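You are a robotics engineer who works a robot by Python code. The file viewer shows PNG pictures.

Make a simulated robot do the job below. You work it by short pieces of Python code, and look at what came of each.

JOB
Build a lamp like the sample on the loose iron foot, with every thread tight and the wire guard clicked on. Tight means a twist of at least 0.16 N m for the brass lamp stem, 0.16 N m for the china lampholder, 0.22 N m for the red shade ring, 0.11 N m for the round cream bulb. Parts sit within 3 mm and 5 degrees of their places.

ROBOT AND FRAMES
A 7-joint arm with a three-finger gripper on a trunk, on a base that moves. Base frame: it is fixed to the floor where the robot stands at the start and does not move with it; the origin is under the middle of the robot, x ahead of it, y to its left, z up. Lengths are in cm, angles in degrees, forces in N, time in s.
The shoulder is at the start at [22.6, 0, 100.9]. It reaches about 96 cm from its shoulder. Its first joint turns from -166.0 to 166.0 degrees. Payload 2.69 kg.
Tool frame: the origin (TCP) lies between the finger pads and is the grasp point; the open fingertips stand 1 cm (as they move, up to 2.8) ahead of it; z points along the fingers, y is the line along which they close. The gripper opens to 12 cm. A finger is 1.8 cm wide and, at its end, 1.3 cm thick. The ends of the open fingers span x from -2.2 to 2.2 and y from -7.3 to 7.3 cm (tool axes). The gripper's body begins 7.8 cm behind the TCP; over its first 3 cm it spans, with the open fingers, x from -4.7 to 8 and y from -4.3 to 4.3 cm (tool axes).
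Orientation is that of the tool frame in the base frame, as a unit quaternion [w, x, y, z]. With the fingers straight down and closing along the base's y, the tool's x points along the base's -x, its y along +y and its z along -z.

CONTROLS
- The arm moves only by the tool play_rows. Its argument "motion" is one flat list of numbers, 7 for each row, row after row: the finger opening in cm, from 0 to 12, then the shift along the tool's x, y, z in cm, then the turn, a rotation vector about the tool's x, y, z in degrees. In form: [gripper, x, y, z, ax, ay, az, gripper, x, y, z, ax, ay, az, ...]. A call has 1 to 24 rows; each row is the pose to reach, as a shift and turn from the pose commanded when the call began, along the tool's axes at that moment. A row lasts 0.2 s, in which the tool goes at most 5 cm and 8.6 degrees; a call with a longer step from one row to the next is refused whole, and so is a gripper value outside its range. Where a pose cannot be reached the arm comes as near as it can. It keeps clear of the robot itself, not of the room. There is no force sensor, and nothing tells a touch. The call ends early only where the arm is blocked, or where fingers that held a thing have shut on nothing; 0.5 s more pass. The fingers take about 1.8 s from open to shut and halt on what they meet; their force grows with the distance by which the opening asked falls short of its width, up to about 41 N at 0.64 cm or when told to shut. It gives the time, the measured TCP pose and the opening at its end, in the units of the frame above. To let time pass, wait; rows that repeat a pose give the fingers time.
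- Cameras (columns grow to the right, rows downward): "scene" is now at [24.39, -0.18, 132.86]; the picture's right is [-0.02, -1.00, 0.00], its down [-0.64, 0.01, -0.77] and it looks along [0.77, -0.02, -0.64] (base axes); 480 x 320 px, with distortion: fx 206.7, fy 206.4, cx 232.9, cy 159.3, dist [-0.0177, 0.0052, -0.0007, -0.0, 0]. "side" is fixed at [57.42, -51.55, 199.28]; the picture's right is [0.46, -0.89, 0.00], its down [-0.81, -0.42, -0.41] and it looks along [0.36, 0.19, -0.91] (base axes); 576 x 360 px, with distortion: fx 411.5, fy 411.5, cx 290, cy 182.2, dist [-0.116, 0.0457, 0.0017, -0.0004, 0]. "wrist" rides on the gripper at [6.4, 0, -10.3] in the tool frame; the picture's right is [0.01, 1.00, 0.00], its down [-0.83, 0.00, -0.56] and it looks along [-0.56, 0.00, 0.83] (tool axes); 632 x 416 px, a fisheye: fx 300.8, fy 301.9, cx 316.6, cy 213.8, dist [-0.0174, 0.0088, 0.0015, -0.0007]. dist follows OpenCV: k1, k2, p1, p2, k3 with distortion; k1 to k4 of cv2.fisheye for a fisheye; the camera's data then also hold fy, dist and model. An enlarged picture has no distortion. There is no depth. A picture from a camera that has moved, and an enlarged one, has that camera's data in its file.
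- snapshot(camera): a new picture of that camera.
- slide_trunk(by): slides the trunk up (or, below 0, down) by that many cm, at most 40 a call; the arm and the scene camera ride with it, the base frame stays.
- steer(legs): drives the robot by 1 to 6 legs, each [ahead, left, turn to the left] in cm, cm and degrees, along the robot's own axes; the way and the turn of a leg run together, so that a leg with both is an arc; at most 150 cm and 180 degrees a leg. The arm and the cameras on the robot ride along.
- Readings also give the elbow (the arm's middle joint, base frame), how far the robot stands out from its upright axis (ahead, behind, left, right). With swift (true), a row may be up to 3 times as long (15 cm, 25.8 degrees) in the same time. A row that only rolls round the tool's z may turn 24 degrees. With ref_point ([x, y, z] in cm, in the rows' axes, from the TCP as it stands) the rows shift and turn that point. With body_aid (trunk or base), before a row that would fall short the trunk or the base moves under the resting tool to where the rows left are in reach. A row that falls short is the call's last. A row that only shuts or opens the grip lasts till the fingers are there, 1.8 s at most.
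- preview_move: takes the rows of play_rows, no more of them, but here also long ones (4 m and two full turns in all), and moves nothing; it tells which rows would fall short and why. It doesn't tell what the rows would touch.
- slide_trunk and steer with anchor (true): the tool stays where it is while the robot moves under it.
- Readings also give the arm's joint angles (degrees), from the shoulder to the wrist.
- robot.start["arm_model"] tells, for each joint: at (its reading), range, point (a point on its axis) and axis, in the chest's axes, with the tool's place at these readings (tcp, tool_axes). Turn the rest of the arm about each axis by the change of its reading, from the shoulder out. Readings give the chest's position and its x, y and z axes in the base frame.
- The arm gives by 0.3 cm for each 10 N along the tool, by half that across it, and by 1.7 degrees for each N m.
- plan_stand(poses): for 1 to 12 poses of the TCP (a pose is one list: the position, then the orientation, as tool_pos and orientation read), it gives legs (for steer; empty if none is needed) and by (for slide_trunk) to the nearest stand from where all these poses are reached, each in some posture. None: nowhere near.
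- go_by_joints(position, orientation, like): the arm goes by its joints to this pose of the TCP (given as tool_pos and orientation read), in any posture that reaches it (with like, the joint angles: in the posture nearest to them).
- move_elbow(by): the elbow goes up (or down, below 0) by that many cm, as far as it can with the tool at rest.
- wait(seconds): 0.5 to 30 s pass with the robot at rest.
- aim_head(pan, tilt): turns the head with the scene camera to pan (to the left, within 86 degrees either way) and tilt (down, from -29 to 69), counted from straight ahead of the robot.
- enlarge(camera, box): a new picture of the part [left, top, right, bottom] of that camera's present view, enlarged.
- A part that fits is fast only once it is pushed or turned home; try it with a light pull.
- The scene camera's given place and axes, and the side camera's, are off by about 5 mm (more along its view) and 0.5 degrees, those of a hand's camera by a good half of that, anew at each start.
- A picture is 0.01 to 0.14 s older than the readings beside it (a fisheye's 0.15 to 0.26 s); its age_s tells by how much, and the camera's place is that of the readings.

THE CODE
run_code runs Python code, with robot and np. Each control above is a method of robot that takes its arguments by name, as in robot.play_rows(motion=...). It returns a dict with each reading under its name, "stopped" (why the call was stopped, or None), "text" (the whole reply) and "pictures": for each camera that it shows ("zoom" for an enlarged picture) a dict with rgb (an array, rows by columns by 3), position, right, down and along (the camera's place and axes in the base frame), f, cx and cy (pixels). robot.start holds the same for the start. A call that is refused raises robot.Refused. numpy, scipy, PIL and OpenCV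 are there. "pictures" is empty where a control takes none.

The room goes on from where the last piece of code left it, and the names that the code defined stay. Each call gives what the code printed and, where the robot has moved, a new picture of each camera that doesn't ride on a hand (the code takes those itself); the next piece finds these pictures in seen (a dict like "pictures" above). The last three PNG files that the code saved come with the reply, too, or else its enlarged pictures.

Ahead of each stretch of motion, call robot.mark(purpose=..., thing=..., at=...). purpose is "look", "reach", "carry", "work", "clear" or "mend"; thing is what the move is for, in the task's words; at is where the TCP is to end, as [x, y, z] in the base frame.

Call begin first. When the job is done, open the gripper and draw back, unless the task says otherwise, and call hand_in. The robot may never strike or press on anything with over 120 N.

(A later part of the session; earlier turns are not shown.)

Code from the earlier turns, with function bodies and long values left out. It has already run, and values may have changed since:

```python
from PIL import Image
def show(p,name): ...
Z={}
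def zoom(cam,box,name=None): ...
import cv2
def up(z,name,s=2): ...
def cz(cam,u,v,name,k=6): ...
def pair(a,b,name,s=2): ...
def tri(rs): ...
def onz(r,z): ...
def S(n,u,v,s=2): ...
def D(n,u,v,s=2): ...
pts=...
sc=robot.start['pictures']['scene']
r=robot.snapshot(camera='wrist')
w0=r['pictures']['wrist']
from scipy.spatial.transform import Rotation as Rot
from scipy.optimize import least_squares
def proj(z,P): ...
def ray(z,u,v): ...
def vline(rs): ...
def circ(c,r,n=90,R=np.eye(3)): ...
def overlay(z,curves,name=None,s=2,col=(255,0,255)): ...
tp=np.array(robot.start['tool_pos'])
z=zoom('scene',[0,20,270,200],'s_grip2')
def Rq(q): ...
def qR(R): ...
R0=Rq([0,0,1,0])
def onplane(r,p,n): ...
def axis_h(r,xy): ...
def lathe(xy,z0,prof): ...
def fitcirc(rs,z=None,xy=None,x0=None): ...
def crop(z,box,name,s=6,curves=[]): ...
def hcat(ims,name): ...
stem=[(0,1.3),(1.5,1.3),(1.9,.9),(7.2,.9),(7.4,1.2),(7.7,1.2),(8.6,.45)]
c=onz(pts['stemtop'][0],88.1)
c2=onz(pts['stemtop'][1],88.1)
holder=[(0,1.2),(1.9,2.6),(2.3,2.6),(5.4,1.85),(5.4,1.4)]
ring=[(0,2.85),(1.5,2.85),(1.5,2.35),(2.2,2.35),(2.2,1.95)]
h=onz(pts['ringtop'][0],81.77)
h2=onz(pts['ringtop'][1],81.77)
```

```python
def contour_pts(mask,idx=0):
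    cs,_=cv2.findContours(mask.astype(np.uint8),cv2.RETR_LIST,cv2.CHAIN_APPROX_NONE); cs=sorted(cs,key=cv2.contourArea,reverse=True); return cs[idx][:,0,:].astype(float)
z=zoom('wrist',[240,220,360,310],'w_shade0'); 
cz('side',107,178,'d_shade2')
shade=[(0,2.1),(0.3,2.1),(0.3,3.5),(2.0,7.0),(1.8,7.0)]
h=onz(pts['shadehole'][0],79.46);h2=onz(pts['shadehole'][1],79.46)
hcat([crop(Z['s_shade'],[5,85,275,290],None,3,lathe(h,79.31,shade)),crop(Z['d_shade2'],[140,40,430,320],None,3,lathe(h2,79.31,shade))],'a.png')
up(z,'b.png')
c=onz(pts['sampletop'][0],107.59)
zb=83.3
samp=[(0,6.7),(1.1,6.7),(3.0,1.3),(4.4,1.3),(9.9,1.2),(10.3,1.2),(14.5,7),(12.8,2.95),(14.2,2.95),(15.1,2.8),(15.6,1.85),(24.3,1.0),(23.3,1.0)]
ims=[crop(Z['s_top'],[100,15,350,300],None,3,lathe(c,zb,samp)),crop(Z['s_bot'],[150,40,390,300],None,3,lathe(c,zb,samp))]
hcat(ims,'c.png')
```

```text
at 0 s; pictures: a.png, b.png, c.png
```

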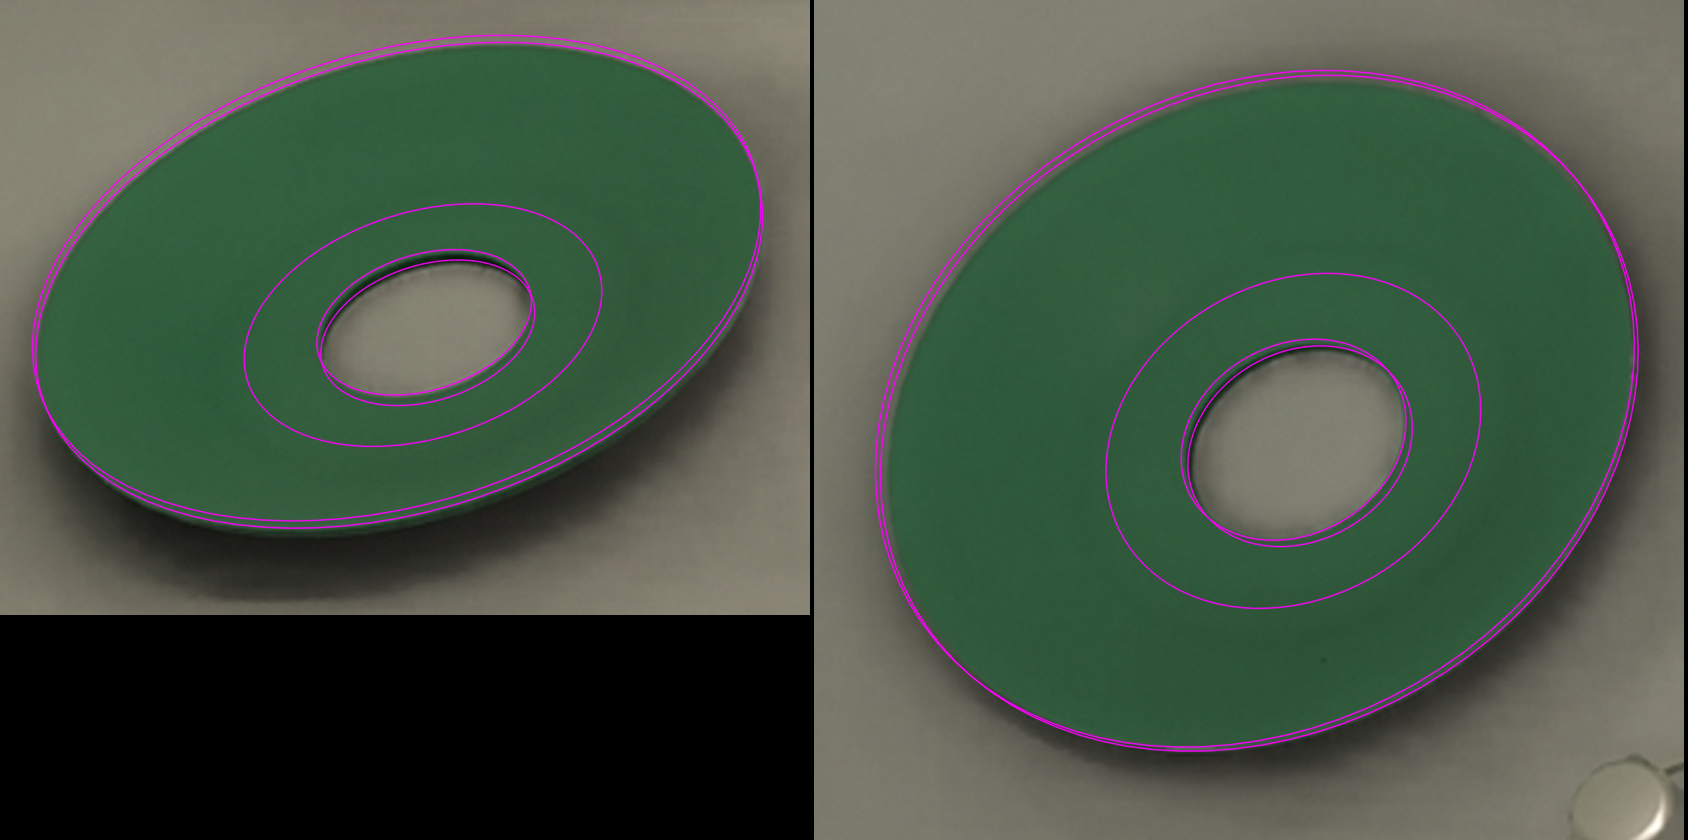

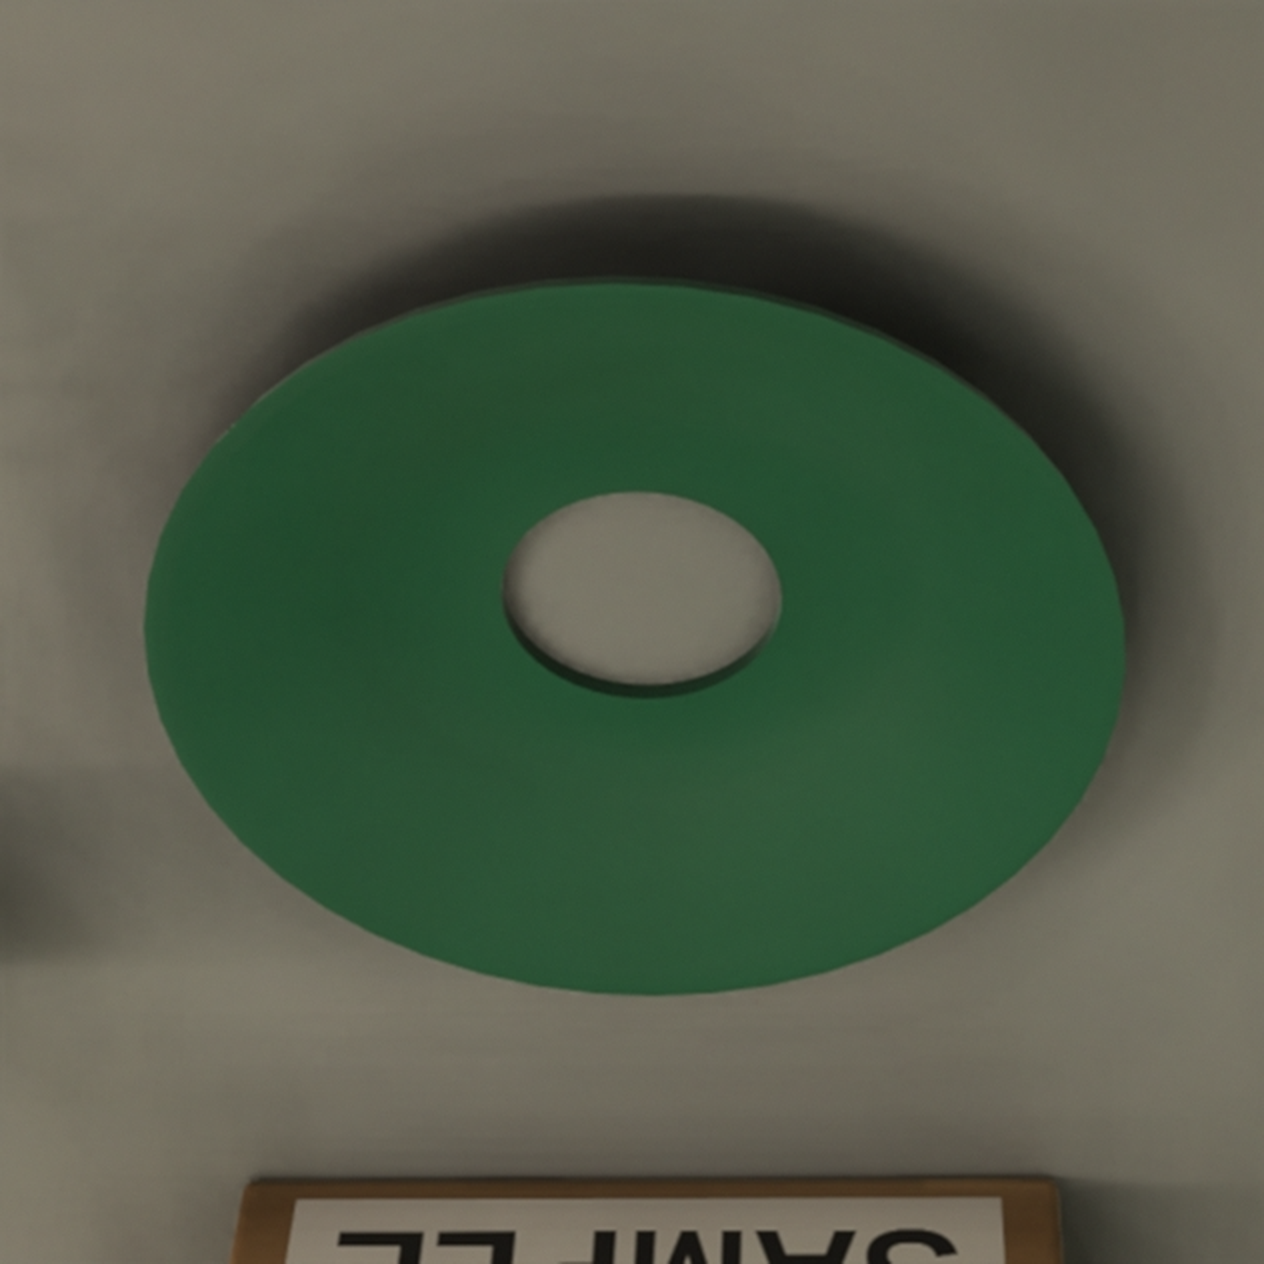

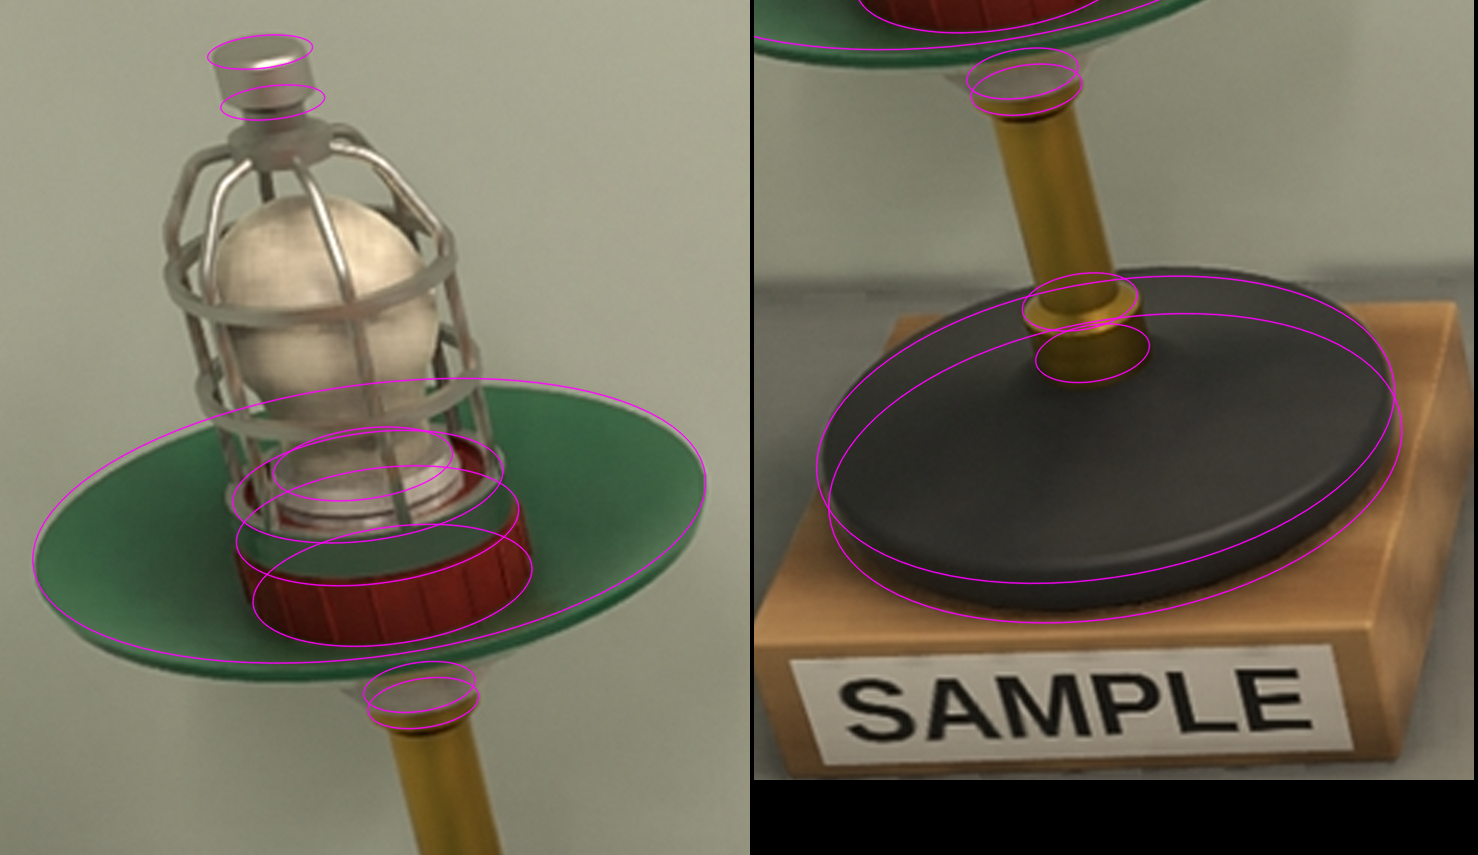

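```python
AM=robot.start['arm_model']
Q0=np.array(AM['at']);PT=np.array(AM['point']);AX=np.array(AM['axis']);AX/=np.linalg.norm(AX,axis=1)[:,None];RG=np.array(AM['range'])
def fk(q):
    R=np.eye(3);t=np.zeros(3);P=[]
    for i in range(7):
        P.append(R@PT[i]+t)
        Ri=Rot.from_rotvec(AX[i]*np.radians(q[i]-Q0[i])).as_matrix()
        t=t+R@(PT[i]-Ri@PT[i]);R=R@Ri
    return R@np.array(AM['tcp'])+t,R@np.array(AM['tool_axes']).T,np.array(P)
def Rdown(psi):
    a=np.radians(psi);x=np.array([np.cos(a),np.sin(a),0]);z=np.array([0,0,-1.]);return np.c_[x,np.cross(z,x),z]
def ik(p,R,q0,w=0.002):
    def f(q):
        pp,RR,_=fk(q); return np.r_[pp-p,30*Rot.from_matrix(RR@R.T).as_rotvec(),w*(q-q0)]
    s=least_squares(f,np.clip(q0,RG[:,0]+1.01,RG[:,1]-1.01),bounds=(RG[:,0]+1,RG[:,1]-1)); return s.x,np.linalg.norm(s.fun[:6])
poses=[([110.3,-54.5,87],180),([110.3,-54.5,100],180),([93.7,-57.8,85],180),([84,-39.9,82.5],180),([85,-20,106],200),([101.5,5.9,89],230),([101.5,5.9,89],130),([101.5,5.9,89],40),([101.5,5.9,113],130),([101.5,5.9,113],180),([84.6,13.6,86],180),([74,11.5,89],180)]
r=robot.plan_stand(poses=[p+qR(Rdown(a)) for p,a in poses]); print(r['text'])
for base in [(30,-20),(33,-20),(33,-25)]:
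    ch=np.array([base[0]+12.6,base[1],103.5]); q=Q0.copy(); print(base)
    for p,a in poses:
        q,e=ik(np.array(p)-ch,Rdown(a),q); print(p,a,q.round(0),round(e,2),(fk(q)[2][3]+ch).round(0))
```

```text
legs: [[45.0, -15.0, 0.0]]
by: 0.0
(30, -20)
[110.3, -54.5, 87] 180 [  4.  94.  85.  53. -90. -97. -58.] 0.0 [ 88. -26. 106.]
[110.3, -54.5, 100] 180 [  10.  105.   82.   39.  -93. -107.  -51.] 0.0 [ 86. -30. 113.]
[93.7, -57.8, 85] 180 [ -2.  92.  85.  90. -92. -95. -88.] 0.0 [ 89. -22. 105.]
[84, -39.9, 82.5] 180 [-32.  89.  85. 129. -92. -95. -97.] 0.0 [ 85.  -4. 103.]
[85, -20, 106] 200 [ -62.  102.   52.  121. -122. -114.  -91.] 0.0 [ 71.   9. 113.]
[101.5, 5.9, 89] 230 [ -72.   92.   78.   90.  -91. -102.  -68.] 0.0 [ 67.  13. 105.]
[101.5, 5.9, 89] 130 [ -72.   91.   78.   90.  -91. -102.   32.] 0.0 [ 67.  13. 105.]
[101.5, 5.9, 89] 40 [ -72.   91.   78.   90.  -91. -102.  122.] 0.0 [ 67.  13. 105.]
[101.5, 5.9, 113] 130 [ -65.  117.   75.   65. -110. -114.   42.] 0.0 [ 69.   7. 121.]
[101.5, 5.9, 113] 180 [ -66.  121.   80.   65. -116. -111.   -7.] 0.0 [ 68.   7. 122.]
[84.6, 13.6, 86] 180 [-102.  101.   89.  111. -101.  -87.   -8.] 0.0 [ 48.  15. 111.]
[74, 11.5, 89] 180 [-120.  102.   81.  126. -105.  -90.   -6.] 0.0 [ 38.  12. 112.]
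(33, -20)
[110.3, -54.5, 87] 180 [  1.  94.  85.  63. -91. -97. -64.] 0.0 [ 91. -24. 106.]
[110.3, -54.5, 100] 180 [   5.  104.   80.   52.  -96. -106.  -60.] 0.0 [ 90. -27. 113.]
[93.7, -57.8, 85] 180 [ -3.  92.  85.  95. -93. -95. -92.] 0.0 [ 92. -22. 105.]
[84, -39.9, 82.5] 180 [ -32.   89.   85.  134.  -93.  -94. -102.] 0.0 [ 88.  -4. 103.]
[85, -20, 106] 200 [ -64.  102.   49.  125. -126. -114.  -94.] 0.0 [ 73.  10. 113.]
[101.5, 5.9, 89] 230 [ -77.   91.   78.   96.  -92. -102.  -69.] 0.0 [ 67.  14. 105.]
[101.5, 5.9, 89] 130 [ -77.   90.   77.   96.  -91. -103.   31.] 0.0 [ 67.  14. 104.]
[101.5, 5.9, 89] 40 [ -77.   90.   76.   96.  -91. -104.  121.] 0.0 [ 67.  14. 104.]
[101.5, 5.9, 113] 130 [ -71.  117.   72.   73. -112. -114.   39.] 0.0 [ 69.   9. 121.]
[101.5, 5.9, 113] 180 [ -72.  122.   78.   73. -118. -109.   -9.] 0.0 [ 68.   8. 123.]
[84.6, 13.6, 86] 180 [-107.  102.   88.  115. -102.  -86.   -7.] 0.0 [ 48.  15. 111.]
[74, 11.5, 89] 180 [-126.  103.   80.  129. -106.  -90.   -4.] 0.0 [ 38.  10. 112.]
(33, -25)
[110.3, -54.5, 87] 180 [ -7.  94.  84.  72. -92. -97. -64.] 0.0 [ 92. -24. 106.]
[110.3, -54.5, 100] 180 [  -4.  104.   79.   62.  -98. -106.  -61.] 0.0 [ 90. -26. 113.]
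[93.7, -57.8, 85] 180 [-11.  92.  85. 103. -94. -95. -92.] 0.0 [ 92. -22. 105.]
[84, -39.9, 82.5] 180 [-41.  89.  85. 138. -93. -94. -97.] 0.0 [ 85.  -4. 103.]
[85, -20, 106] 200 [ -73.  102.   49.  125. -125. -114.  -84.] 0.0 [ 68.   8. 113.]
[101.5, 5.9, 89] 230 [ -78.   92.   79.   90.  -92. -101.  -62.] 0.0 [ 66.  10. 105.]
[101.5, 5.9, 89] 130 [ -78.   91.   78.   90.  -91. -102.   38.] 0.0 [ 66.  10. 105.]
[101.5, 5.9, 89] 40 [ -78.   91.   78.   90.  -91. -102.  128.] 0.0 [ 66.  10. 105.]
[101.5, 5.9, 113] 130 [ -71.  117.   75.   65. -110. -114.   48.] 0.0 [ 69.   4. 121.]
[101.5, 5.9, 113] 180 [ -72.  121.   80.   65. -116. -111.   -1.] 0.0 [ 68.   3. 122.]
[84.6, 13.6, 86] 180 [-107.  101.   90.  107. -101.  -87.    1.] 0.0 [ 49.  10. 111.]
[74, 11.5, 89] 180 [-125.  102.   83.  120. -104.  -90.    4.] 0.0 [ 38.   6. 112.]
at 0 s; pictures: scene, side
```

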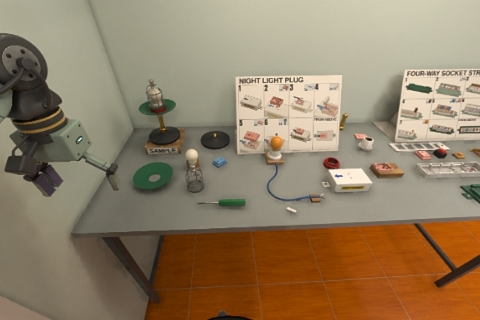

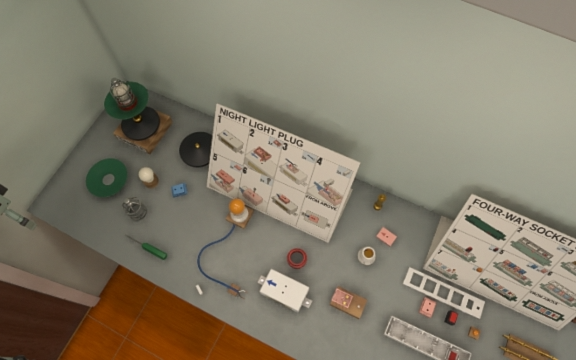

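```python
LOG=[]
def brief(r):
    print('t',r['time_s'],'tcp',r['tool_pos'],'q',r['orientation'],'open',r['opening'],'J',r['joint angles'],'elb',r['elbow'],'chest',r['chest position'],'stop',r['stopped'])
robot.mark(purpose='reach',thing='brass lamp stem',at=[110.3,-54.5,87.5])
r=robot.steer(legs=[[30,-25,0]]); LOG.append(r); print(r['text'])
r=robot.snapshot(camera='wrist'); w1=r['pictures']['wrist']; print(r['text'],{k:v for k,v in w1.items() if k!='rgb'}); up(w1,'a.png',2)
```

```text
time_s: 2.6
tool_pos: [84.37, 4.8, 102.12]
orientation: [0.0, 0.0, 1.0, 0.0]
opening: 12.03
joint angles: [-97.0, 103.2, 62.4, 104.6, -111.2, -112.2, -15.1]
elbow: [51.67, 10.13, 110.55]
trunk travel left (down, up): [-58.6, 2.7]
robot x, y, heading: [30.08, -24.68, 0.1]
stands out: [58.7, 30.6, 41.5, 30.6]
chest position: [42.78, -24.71, 100.98]
chest axes: [[1.0, 0.0001, 0.0001], [-0.0001, 1.0, -0.0002], [-0.0001, 0.0002, 1.0]]
head pan, tilt: [-1.2, 39.7]
taken {'position': array([ 77.76,   4.7 , 112.09]), 'right': array([-0.01,  1.  , -0.  ]), 'down': array([0.83, 0.01, 0.56]), 'along': array([ 0.56,  0.  , -0.83]), 'f': 300.8, 'cx': 316.6, 'cy': 213.8, 'fy': 301.9, 'dist': array([-0.02,  0.01,  0.  , -0.  ]), 'model': 'fisheye', 'age_s': 0.186}
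at 3 s; pictures: scene, side, a.png
```

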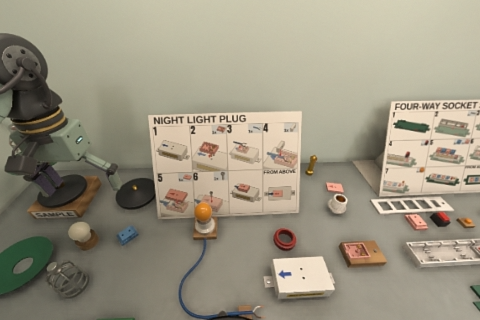

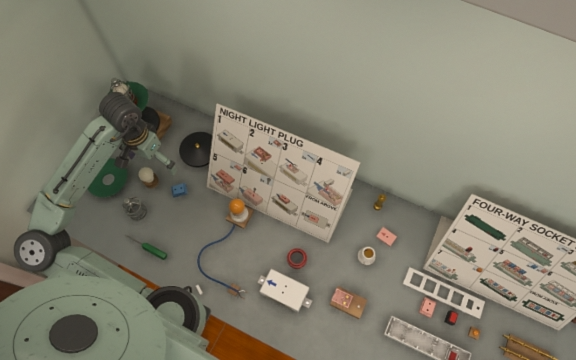

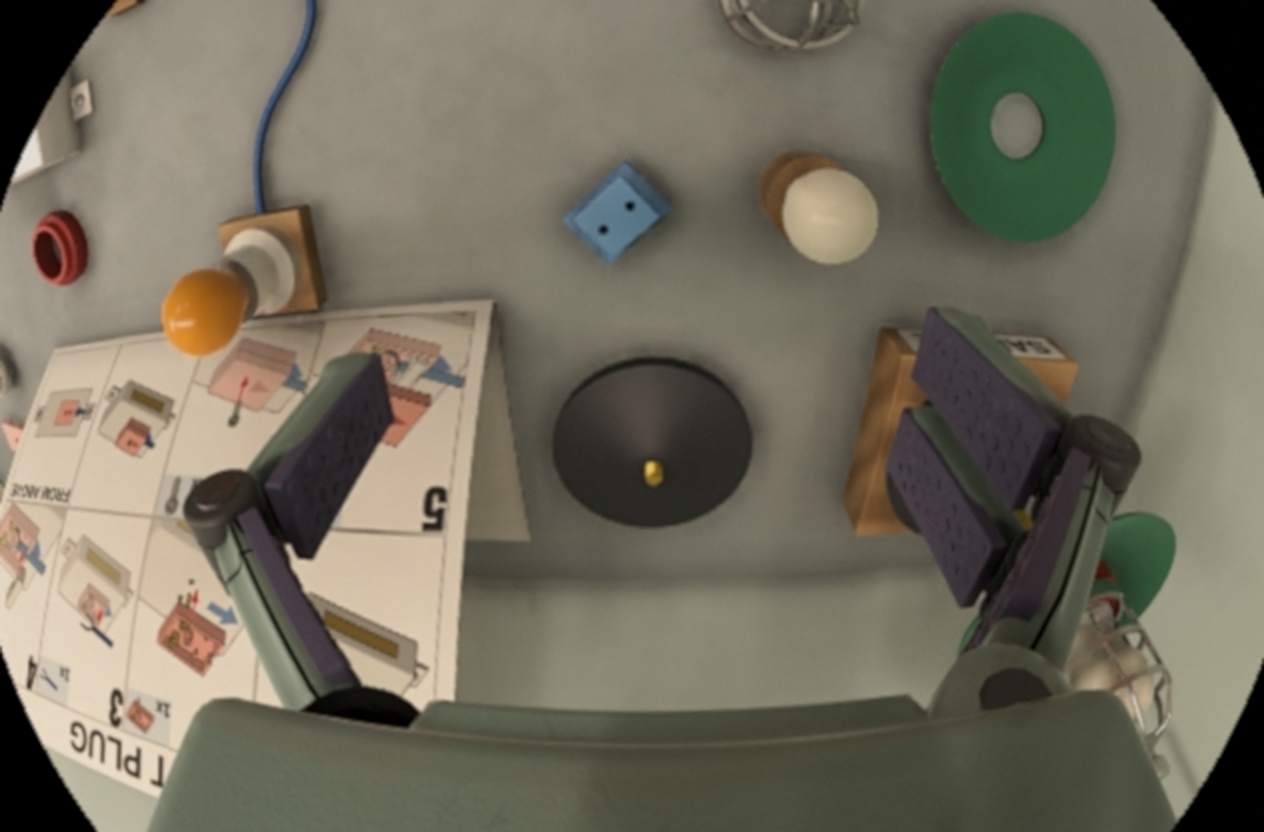

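```python
Z['w0']=w0;Z['w1']=w1
up(cz('wrist',322,175,'w1_a',2.2),'a.png')
up(cz('wrist',440,90,'w1_b',2.2),'b.png')
up(cz('wrist',130,250,'w1_c',2.0),'c.png')
cz('scene',120,212,'s1_foot',4);cz('scene',325,185,'s1_stem',4);cz('scene',228,170,'s1_post',2.6);cz('scene',305,245,'s1_ring',4);cz('scene',55,258,'s1_shade',3.5)
for k in ['w1_a','w1_b','w1_c','s1_foot','s1_stem']: print(k,{a:(b.tolist() if hasattr(b,'tolist') else b) for a,b in Z[k].items() if a!='rgb'},Z[k]['rgb'].shape)
print({a:(b.tolist() if hasattr(b,'tolist') else b) for a,b in w1.items() if a!='rgb'});print({a:(b.tolist() if hasattr(b,'tolist') else b) for a,b in w0.items() if a!='rgb'})
```

```text
w1_a {'position': [77.76, 4.7, 112.09], 'right': [-0.0055, 1.0, -0.0008], 'down': [0.8316, 0.005, 0.5554], 'along': [0.5554, 0.0024, -0.8316], 'f': 561.4, 'cx': 301.5, 'cy': 405.5, 'age_s': 0.186} (632, 632, 3)
w1_b {'position': [77.76, 4.7, 112.09], 'right': [-0.0055, 1.0, -0.0008], 'down': [0.8316, 0.005, 0.5554], 'along': [0.5554, 0.0024, -0.8316], 'f': 283.8, 'cx': 23.1, 'cy': 608.5, 'age_s': 0.186} (632, 632, 3)
w1_c {'position': [77.76, 4.7, 112.09], 'right': [-0.0055, 1.0, -0.0008], 'down': [0.8316, 0.005, 0.5554], 'along': [0.5554, 0.0024, -0.8316], 'f': 249.0, 'cx': 533.7, 'cy': 97.9, 'age_s': 0.186} (632, 632, 3)
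s1_foot {'position': [54.61, -24.87, 132.86], 'right': [-0.0205, -0.9998, 0.0002], 'down': [-0.6391, 0.0129, -0.769], 'along': [0.7688, -0.0159, -0.6392], 'f': 812.1, 'cx': 688.0, 'cy': -50.1, 'age_s': 0.1} (320, 480, 3)
s1_stem {'position': [54.61, -24.87, 132.86], 'right': [-0.0205, -0.9998, 0.0002], 'down': [-0.6391, 0.0129, -0.769], 'along': [0.7688, -0.0159, -0.6392], 'f': 816.3, 'cx': -126.8, 'cy': 56.8, 'age_s': 0.1} (320, 480, 3)
{'position': [77.76, 4.7, 112.09], 'right': [-0.0055, 1.0, -0.0008], 'down': [0.8316, 0.005, 0.5554], 'along': [0.5554, 0.0024, -0.8316], 'f': 300.8, 'cx': 316.6, 'cy': 213.8, 'fy': 301.9, 'dist': [-0.0174, 0.0088, 0.0015, -0.0007], 'model': 'fisheye', 'age_s': 0.186}
{'position': [47.59, 29.45, 112.28], 'right': [-0.0053, 1.0, -0.0002], 'down': [0.8321, 0.0045, 0.5545], 'along': [0.5545, 0.0028, -0.8321], 'f': 300.8, 'cx': 316.6, 'cy': 213.8, 'fy': 301.9, 'dist': [-0.0174, 0.0088, 0.0015, -0.0007], 'model': 'fisheye', 'age_s': 0.191}
at 3 s; pictures: a.png, b.png, c.png
```

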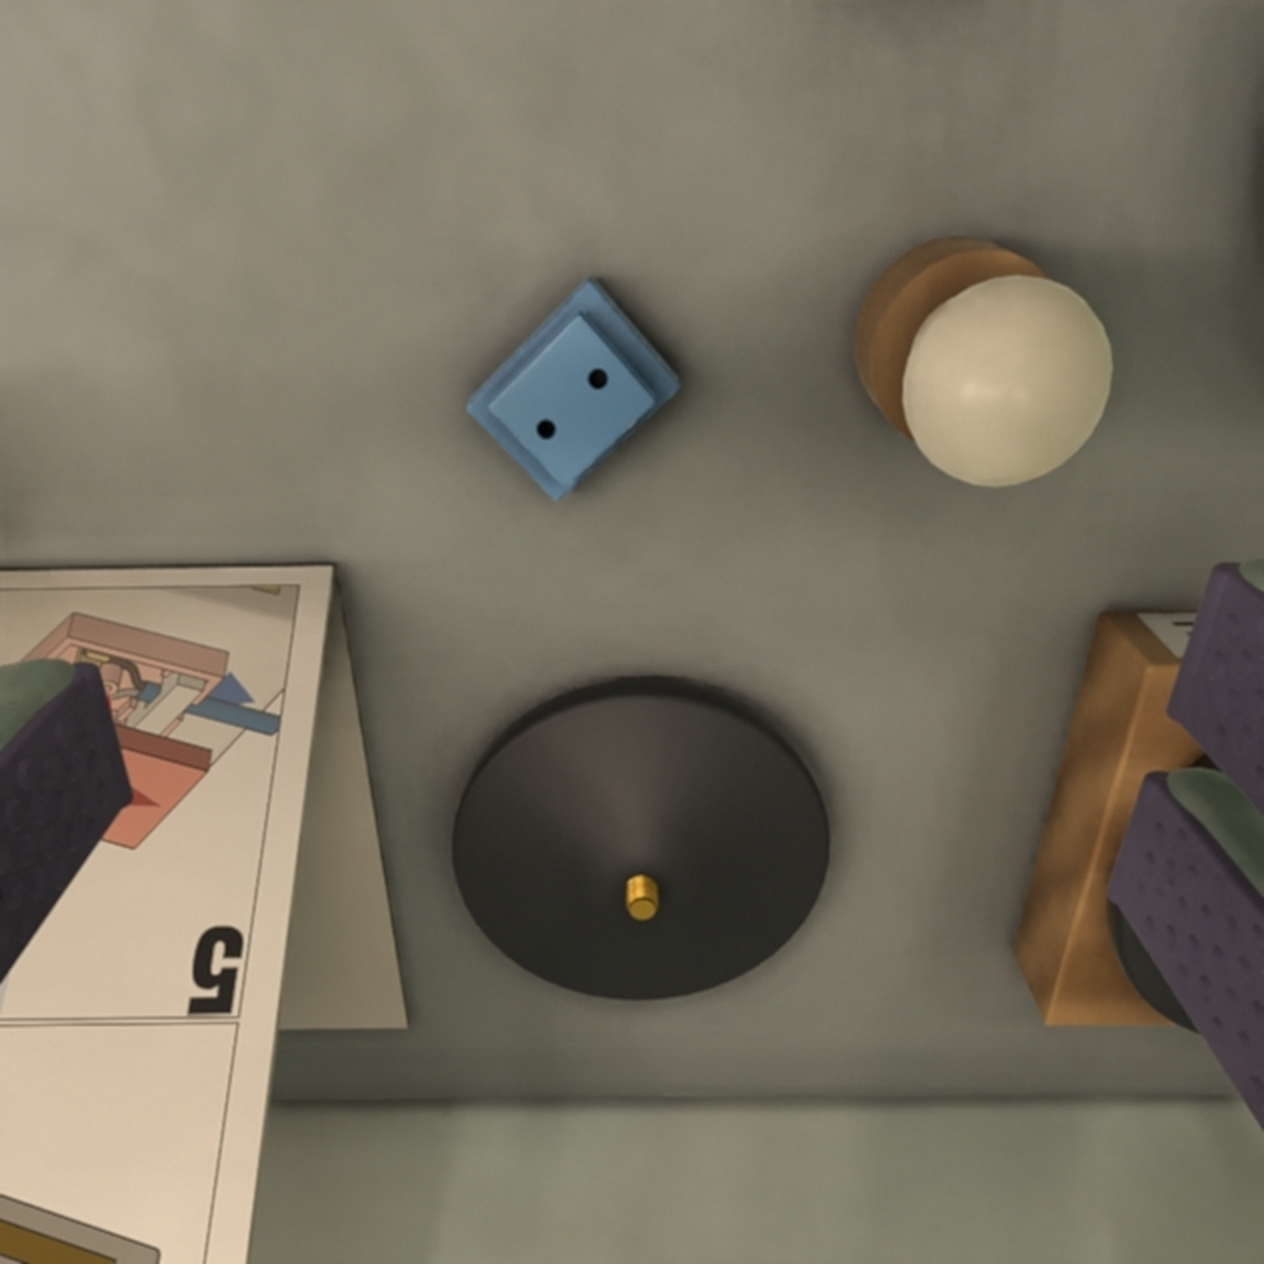

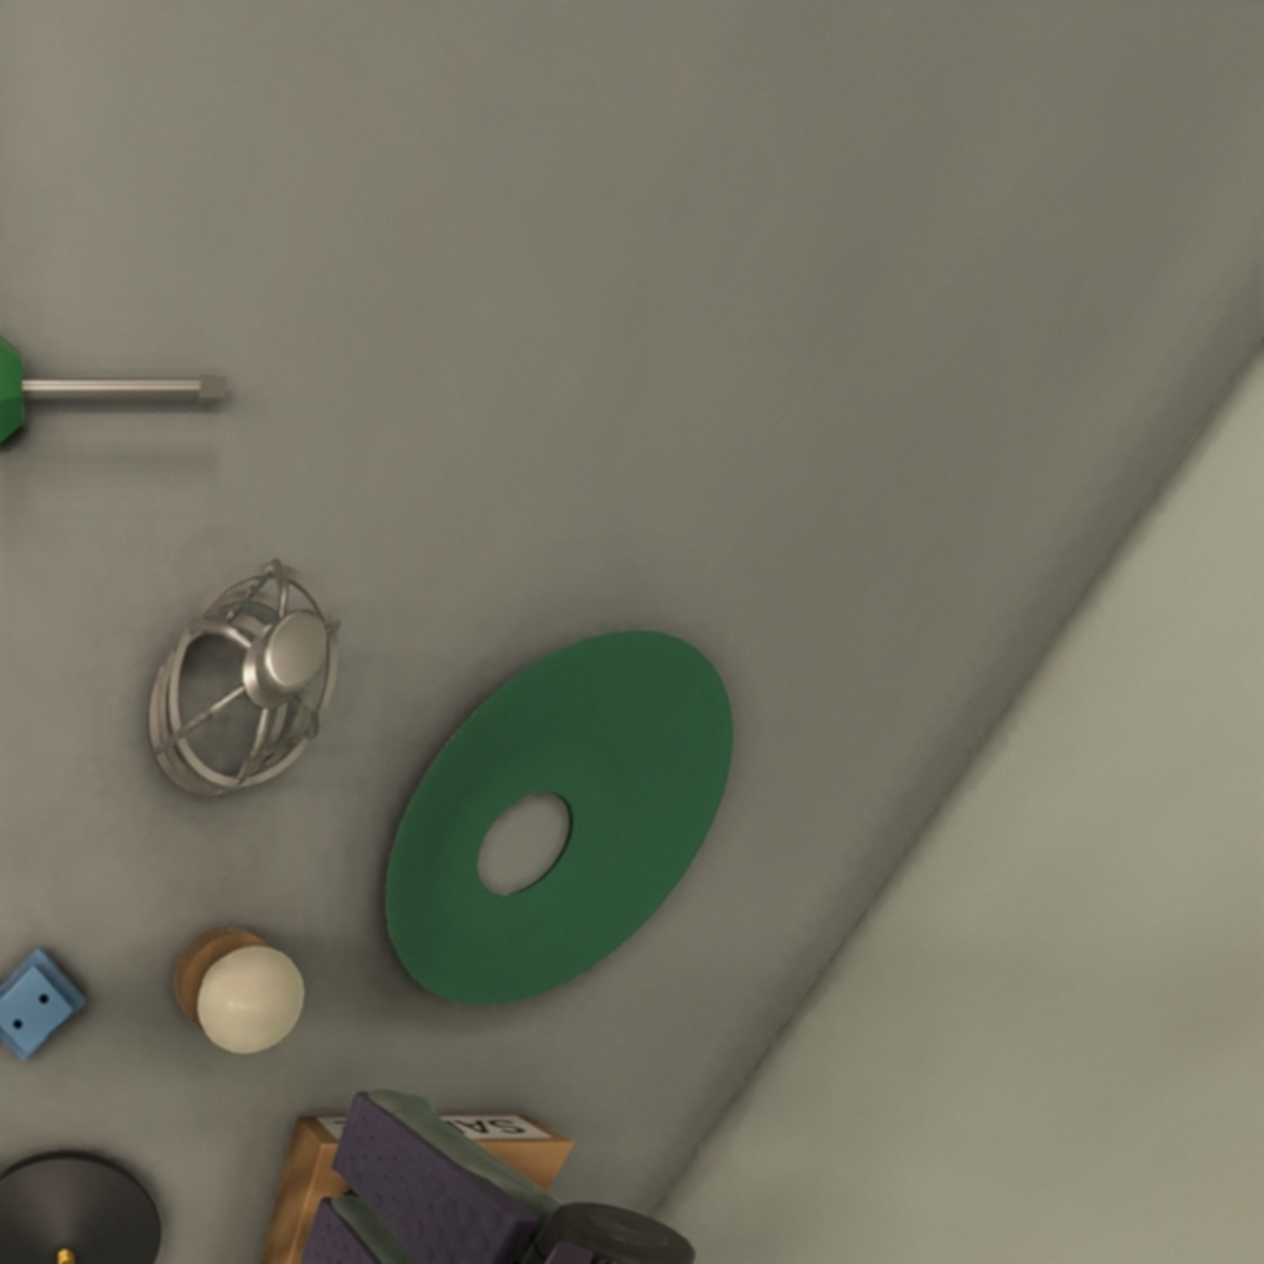

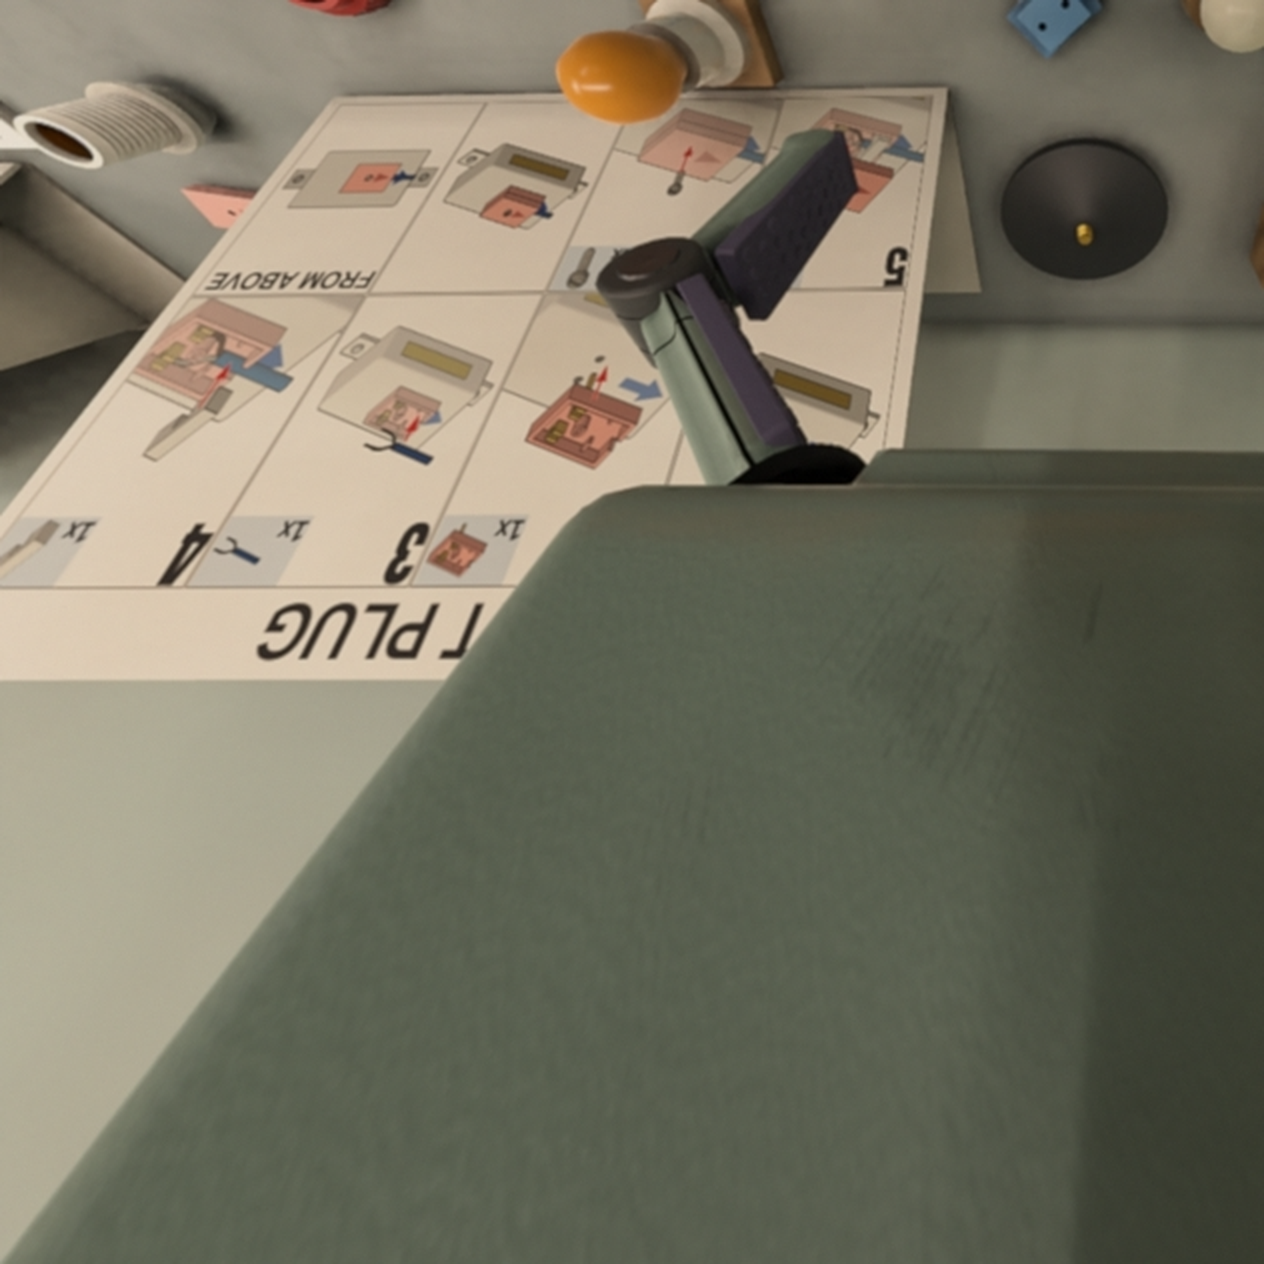

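```python
pair(Z['s1_foot'],Z['s1_stem'],'a.png');pair(Z['s1_post'],Z['s1_ring'],'b.png');up(Z['s1_shade'],'c.png')
```

```text
at 3 s; pictures: a.png, b.png, c.png
```

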